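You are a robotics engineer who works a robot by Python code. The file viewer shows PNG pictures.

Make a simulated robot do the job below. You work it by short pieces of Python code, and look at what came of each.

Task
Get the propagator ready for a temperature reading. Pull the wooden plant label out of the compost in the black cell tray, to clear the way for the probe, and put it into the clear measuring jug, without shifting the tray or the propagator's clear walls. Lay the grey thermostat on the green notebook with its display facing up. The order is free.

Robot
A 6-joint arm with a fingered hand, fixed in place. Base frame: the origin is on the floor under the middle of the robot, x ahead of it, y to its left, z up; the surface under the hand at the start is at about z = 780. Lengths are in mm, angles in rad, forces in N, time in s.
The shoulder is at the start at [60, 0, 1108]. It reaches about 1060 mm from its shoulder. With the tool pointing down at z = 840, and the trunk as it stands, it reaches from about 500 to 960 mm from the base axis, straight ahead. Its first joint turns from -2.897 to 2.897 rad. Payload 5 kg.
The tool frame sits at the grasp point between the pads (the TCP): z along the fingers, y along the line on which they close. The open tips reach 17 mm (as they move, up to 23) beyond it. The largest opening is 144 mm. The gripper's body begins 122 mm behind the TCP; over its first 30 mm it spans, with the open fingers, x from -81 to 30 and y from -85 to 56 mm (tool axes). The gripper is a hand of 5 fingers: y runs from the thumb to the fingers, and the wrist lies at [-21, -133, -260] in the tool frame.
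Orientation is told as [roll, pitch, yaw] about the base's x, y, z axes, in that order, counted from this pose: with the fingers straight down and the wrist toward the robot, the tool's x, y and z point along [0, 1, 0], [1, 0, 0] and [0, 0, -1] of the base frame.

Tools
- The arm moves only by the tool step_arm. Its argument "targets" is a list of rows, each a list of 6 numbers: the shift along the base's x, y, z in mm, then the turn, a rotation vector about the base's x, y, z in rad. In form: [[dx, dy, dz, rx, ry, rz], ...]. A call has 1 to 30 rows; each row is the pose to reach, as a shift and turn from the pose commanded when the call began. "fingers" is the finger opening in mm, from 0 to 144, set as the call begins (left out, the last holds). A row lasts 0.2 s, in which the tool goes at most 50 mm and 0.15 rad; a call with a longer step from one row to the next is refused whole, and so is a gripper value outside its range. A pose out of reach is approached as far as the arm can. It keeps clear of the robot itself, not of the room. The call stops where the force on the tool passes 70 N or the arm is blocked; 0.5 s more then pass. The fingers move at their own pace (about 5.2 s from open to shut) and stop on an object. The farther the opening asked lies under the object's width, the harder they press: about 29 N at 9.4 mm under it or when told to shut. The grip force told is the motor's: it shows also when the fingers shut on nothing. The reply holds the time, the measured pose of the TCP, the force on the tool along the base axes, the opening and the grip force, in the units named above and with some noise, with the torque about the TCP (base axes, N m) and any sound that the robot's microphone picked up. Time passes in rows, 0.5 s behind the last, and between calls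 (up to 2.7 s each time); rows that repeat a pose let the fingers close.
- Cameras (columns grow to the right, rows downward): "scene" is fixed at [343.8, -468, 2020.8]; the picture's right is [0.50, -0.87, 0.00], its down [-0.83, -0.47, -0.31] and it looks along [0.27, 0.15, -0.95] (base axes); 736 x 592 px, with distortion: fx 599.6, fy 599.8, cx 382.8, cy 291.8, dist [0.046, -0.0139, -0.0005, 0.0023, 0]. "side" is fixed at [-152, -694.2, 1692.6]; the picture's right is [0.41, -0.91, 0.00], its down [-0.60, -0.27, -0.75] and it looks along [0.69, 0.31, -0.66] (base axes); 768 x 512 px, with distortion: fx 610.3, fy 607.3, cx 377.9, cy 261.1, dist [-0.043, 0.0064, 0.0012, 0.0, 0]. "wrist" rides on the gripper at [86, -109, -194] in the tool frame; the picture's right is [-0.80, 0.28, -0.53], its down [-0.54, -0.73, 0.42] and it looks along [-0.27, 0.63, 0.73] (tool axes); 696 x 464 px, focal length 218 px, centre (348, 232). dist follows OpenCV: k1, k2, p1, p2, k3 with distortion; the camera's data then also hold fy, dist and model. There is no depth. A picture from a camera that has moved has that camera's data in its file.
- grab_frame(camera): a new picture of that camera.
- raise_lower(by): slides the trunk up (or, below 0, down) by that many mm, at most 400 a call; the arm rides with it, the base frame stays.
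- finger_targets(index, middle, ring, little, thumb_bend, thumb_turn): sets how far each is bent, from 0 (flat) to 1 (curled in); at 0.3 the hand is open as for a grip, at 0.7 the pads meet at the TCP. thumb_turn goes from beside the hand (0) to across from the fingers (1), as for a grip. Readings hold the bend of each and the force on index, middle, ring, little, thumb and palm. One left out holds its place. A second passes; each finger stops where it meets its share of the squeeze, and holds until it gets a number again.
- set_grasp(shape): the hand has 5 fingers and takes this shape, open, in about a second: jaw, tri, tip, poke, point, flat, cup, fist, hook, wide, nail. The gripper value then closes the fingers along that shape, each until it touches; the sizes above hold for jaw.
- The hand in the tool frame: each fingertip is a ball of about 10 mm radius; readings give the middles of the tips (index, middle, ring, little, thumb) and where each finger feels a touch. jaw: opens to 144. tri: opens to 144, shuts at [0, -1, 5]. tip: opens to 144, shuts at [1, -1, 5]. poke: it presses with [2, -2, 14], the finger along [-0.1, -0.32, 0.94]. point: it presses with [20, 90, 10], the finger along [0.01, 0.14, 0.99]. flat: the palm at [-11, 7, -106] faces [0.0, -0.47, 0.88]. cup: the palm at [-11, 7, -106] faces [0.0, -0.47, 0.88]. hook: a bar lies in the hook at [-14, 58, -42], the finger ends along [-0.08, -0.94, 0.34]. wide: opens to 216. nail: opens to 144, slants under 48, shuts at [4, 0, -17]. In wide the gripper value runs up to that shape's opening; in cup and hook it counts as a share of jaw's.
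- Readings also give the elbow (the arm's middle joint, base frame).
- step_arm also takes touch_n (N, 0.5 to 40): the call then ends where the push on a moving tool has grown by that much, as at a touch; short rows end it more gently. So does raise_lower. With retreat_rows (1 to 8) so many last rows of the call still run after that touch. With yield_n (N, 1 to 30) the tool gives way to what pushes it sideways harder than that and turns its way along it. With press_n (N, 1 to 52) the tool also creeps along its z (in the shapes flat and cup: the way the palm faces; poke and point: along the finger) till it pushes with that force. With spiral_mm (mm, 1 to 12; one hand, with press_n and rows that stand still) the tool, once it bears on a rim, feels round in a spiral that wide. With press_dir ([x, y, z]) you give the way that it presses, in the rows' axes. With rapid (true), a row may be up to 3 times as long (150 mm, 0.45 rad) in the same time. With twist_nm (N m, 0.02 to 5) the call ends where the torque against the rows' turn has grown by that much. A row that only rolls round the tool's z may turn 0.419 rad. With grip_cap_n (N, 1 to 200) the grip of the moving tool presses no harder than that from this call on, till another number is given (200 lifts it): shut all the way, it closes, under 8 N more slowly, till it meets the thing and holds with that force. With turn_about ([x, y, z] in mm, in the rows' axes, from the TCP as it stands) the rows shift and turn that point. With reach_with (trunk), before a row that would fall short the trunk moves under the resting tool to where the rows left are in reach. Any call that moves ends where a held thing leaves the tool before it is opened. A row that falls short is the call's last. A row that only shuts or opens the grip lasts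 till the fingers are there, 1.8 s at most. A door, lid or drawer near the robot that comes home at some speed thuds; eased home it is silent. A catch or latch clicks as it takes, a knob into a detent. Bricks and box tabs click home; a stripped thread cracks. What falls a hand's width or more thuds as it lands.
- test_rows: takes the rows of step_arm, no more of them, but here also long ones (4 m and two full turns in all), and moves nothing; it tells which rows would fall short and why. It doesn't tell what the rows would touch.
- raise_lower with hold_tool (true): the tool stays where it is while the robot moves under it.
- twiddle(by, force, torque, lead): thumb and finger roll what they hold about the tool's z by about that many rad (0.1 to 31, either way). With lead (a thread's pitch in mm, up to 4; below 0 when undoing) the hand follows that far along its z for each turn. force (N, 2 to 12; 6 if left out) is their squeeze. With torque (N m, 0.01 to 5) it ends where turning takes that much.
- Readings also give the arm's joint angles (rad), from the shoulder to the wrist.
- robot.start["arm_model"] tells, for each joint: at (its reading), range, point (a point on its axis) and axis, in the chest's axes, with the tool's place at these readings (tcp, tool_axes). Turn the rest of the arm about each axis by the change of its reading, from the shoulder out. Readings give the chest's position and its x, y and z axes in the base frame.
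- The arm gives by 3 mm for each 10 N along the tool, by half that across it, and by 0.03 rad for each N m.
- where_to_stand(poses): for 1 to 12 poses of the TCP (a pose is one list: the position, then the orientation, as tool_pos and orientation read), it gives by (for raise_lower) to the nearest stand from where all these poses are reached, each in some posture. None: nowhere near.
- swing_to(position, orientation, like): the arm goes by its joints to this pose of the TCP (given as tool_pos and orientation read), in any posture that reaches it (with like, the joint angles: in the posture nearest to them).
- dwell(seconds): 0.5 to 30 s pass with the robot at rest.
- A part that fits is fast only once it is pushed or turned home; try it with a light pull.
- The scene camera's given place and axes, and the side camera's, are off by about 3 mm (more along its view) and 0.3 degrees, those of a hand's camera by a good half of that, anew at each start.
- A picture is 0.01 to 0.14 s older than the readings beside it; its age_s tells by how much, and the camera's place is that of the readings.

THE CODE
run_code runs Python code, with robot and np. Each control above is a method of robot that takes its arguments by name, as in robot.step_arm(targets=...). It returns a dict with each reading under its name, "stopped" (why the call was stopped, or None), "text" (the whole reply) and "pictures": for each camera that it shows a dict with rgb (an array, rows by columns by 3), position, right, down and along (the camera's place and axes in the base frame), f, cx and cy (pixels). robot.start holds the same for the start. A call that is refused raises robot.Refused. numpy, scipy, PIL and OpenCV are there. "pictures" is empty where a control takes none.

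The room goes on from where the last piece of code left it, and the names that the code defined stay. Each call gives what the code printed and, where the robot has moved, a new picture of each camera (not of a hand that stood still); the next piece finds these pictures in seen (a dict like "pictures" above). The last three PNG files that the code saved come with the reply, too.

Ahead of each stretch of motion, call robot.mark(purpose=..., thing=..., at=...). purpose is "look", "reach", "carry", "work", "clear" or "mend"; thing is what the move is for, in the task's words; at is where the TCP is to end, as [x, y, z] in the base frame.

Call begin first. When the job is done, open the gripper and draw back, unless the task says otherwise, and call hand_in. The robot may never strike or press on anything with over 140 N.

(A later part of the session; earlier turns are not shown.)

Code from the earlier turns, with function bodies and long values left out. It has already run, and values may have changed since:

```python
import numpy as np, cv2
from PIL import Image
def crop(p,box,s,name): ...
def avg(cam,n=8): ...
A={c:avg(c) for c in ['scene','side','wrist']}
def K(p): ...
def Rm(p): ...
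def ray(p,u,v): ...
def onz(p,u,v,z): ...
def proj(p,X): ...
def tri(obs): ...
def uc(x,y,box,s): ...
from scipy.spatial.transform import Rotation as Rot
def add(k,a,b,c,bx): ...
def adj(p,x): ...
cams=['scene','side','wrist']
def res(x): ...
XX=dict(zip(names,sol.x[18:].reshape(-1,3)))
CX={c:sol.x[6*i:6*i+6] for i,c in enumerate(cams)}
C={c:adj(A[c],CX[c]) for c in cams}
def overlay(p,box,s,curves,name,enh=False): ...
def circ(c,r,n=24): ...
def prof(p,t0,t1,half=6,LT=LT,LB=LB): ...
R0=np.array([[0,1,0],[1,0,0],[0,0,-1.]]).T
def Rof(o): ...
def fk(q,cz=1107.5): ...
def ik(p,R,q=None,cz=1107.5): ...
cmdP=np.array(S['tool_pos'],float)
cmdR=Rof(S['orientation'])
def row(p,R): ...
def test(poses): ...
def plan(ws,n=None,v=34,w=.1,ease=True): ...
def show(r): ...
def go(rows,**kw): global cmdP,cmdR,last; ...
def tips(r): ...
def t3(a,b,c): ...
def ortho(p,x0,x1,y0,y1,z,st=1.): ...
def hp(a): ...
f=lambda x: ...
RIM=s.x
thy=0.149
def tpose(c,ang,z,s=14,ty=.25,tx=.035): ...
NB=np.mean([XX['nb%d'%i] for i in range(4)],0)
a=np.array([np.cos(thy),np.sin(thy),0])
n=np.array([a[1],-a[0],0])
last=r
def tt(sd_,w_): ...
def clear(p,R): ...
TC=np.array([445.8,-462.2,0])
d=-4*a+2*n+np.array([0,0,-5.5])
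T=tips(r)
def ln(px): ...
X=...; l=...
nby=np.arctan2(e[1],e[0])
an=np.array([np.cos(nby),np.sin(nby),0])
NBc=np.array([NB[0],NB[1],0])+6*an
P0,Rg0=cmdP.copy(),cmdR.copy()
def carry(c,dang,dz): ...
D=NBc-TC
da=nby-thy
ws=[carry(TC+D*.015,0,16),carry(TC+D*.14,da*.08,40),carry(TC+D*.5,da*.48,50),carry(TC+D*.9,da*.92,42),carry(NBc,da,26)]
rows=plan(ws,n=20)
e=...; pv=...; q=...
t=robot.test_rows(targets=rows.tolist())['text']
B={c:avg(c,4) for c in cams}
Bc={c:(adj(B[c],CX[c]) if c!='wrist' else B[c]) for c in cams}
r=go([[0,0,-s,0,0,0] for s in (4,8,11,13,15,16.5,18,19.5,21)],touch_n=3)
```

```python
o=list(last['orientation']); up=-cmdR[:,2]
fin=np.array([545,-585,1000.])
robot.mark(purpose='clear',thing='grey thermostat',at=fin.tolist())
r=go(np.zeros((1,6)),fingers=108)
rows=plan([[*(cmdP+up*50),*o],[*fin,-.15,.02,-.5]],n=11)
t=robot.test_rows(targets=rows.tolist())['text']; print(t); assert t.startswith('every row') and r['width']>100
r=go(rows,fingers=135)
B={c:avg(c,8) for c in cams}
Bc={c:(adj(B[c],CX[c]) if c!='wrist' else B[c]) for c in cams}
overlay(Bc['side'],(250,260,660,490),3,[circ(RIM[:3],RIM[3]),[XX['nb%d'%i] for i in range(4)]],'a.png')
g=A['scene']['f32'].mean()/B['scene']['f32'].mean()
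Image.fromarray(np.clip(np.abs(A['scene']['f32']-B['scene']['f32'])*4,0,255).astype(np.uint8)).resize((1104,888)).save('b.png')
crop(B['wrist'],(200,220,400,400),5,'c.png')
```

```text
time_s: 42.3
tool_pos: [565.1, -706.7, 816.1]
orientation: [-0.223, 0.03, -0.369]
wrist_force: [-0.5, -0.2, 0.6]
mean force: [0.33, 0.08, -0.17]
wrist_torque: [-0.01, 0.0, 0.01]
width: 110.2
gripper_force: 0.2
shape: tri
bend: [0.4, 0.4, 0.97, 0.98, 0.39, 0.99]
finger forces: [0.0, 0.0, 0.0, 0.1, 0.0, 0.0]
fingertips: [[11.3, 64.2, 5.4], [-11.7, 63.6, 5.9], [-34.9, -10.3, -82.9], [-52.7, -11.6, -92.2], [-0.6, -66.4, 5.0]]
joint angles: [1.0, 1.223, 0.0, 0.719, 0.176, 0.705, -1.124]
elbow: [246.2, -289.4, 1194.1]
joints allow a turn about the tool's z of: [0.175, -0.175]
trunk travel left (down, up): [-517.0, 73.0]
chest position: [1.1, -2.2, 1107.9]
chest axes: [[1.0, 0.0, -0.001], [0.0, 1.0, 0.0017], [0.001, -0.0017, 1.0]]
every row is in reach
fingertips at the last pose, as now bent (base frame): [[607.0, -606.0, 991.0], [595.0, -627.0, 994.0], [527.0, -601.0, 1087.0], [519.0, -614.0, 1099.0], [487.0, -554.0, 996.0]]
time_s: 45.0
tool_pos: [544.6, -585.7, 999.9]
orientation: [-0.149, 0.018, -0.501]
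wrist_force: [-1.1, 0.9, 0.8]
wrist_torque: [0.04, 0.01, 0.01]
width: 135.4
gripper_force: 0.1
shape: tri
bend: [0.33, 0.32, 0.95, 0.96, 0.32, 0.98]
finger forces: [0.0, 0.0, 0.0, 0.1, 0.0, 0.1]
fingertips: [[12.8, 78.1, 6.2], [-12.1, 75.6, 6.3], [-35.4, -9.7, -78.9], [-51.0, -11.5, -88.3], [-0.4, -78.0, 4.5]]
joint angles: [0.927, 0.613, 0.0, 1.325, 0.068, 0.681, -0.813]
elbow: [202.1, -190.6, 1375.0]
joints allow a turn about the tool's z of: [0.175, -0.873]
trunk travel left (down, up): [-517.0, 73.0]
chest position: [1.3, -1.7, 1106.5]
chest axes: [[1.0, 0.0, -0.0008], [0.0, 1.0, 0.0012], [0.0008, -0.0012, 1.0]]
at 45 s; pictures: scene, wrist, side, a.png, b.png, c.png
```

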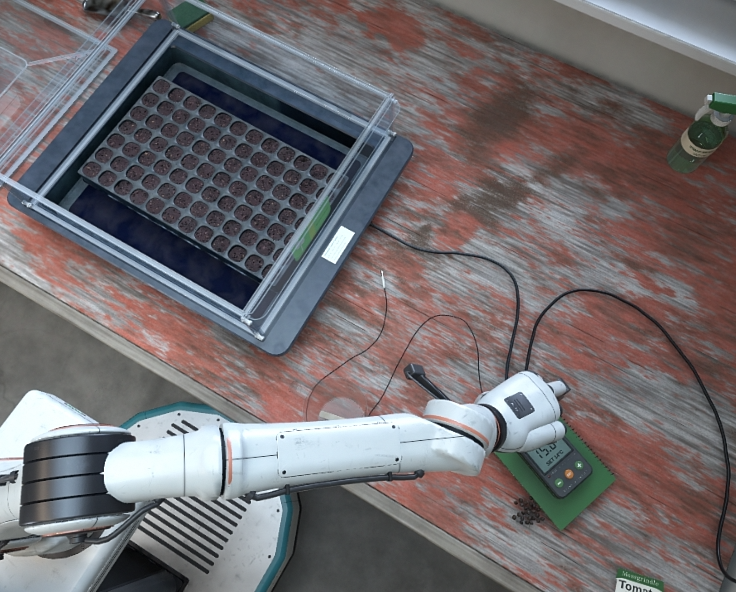

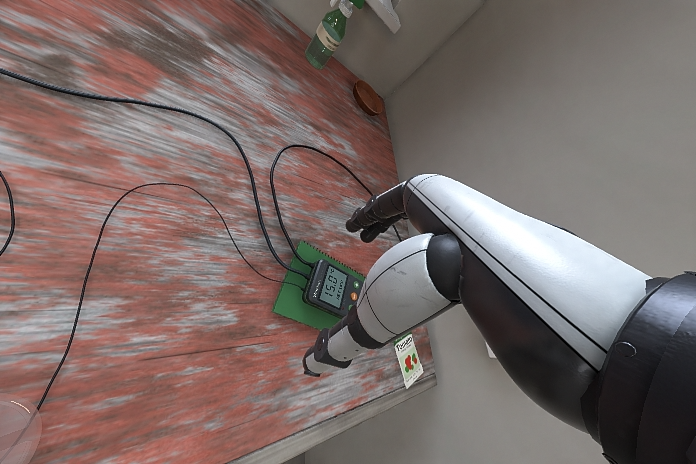

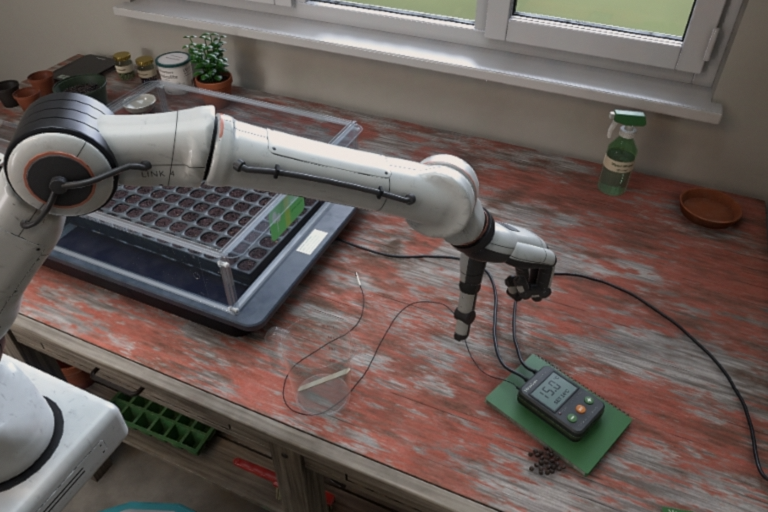

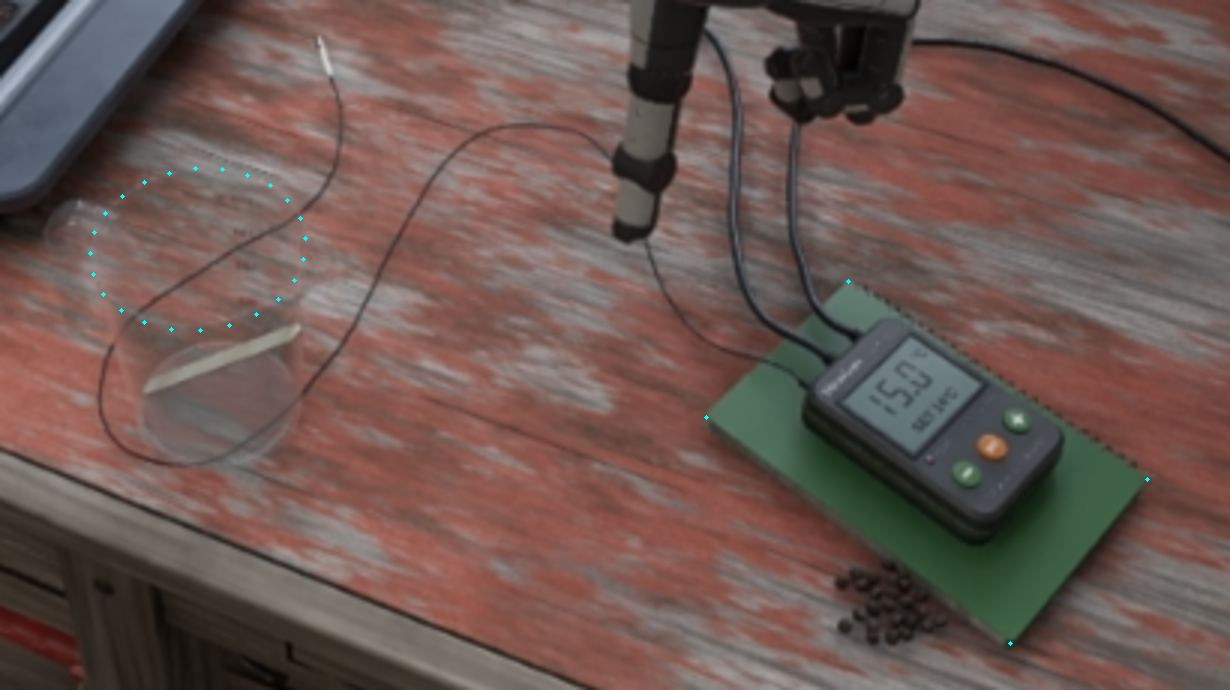

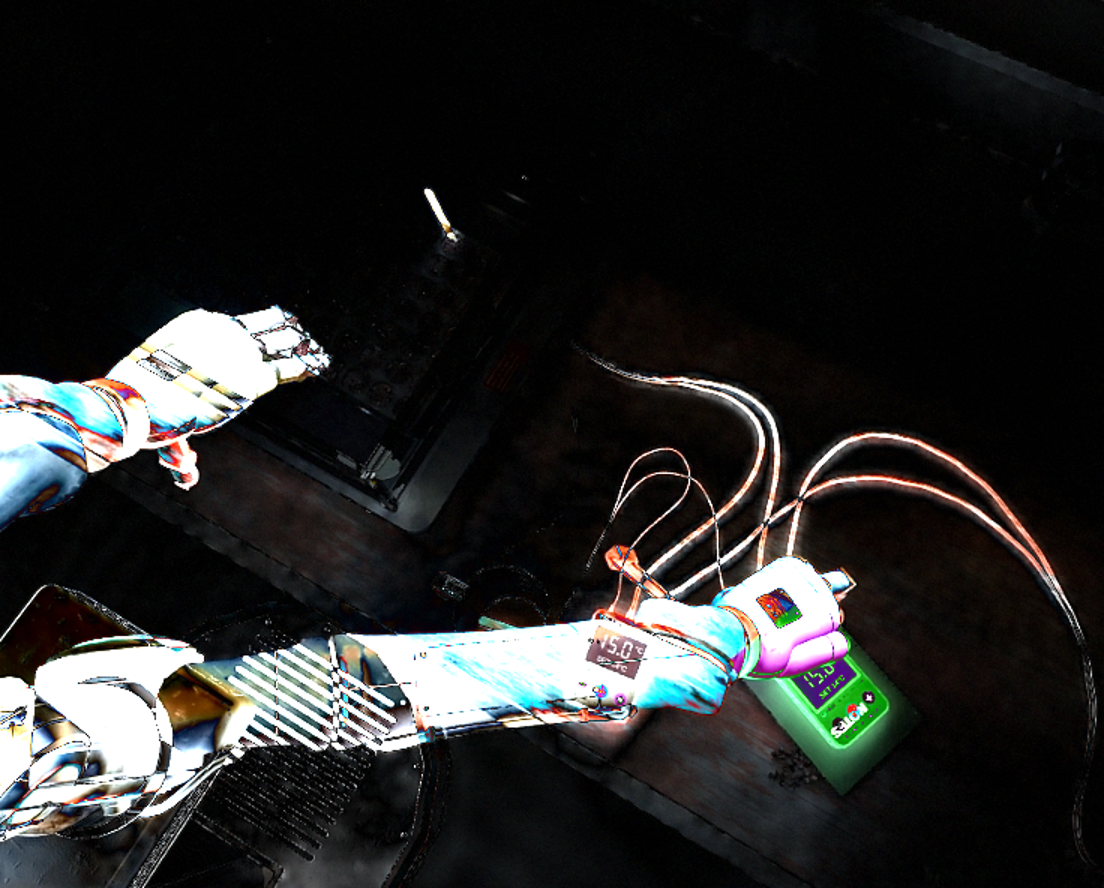

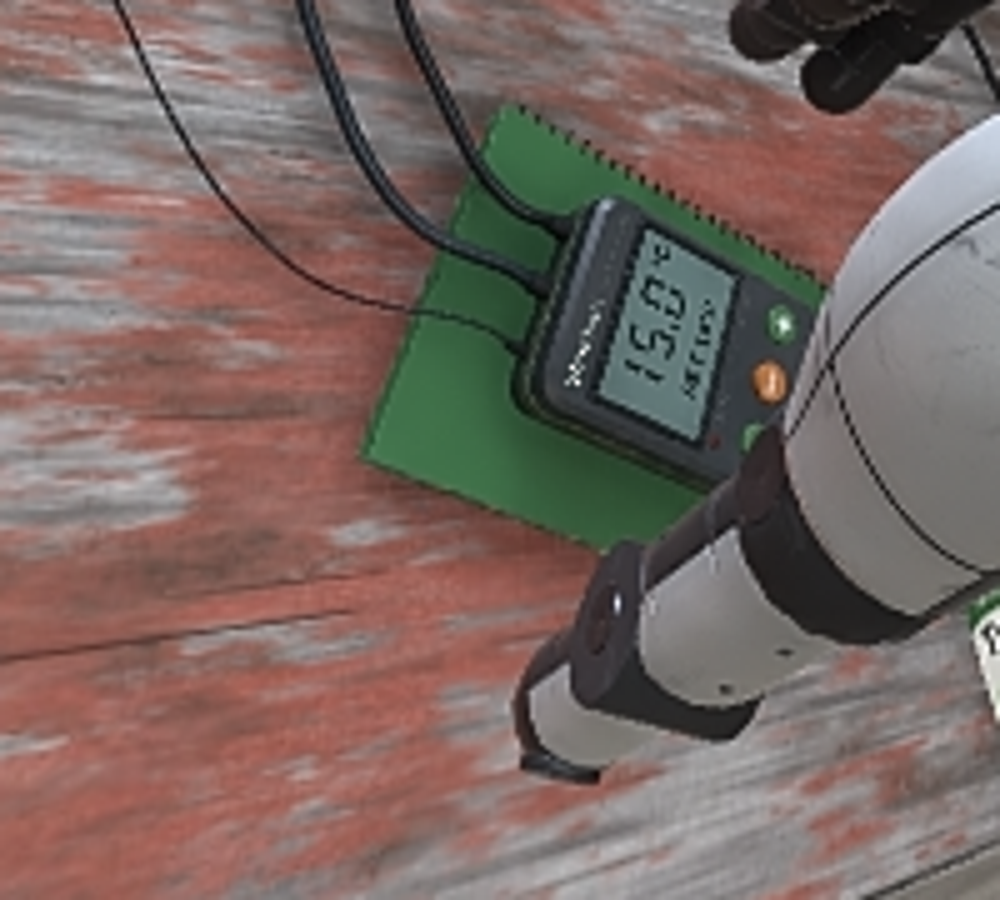

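Request:
hand_in()

```text
Handed in.
```

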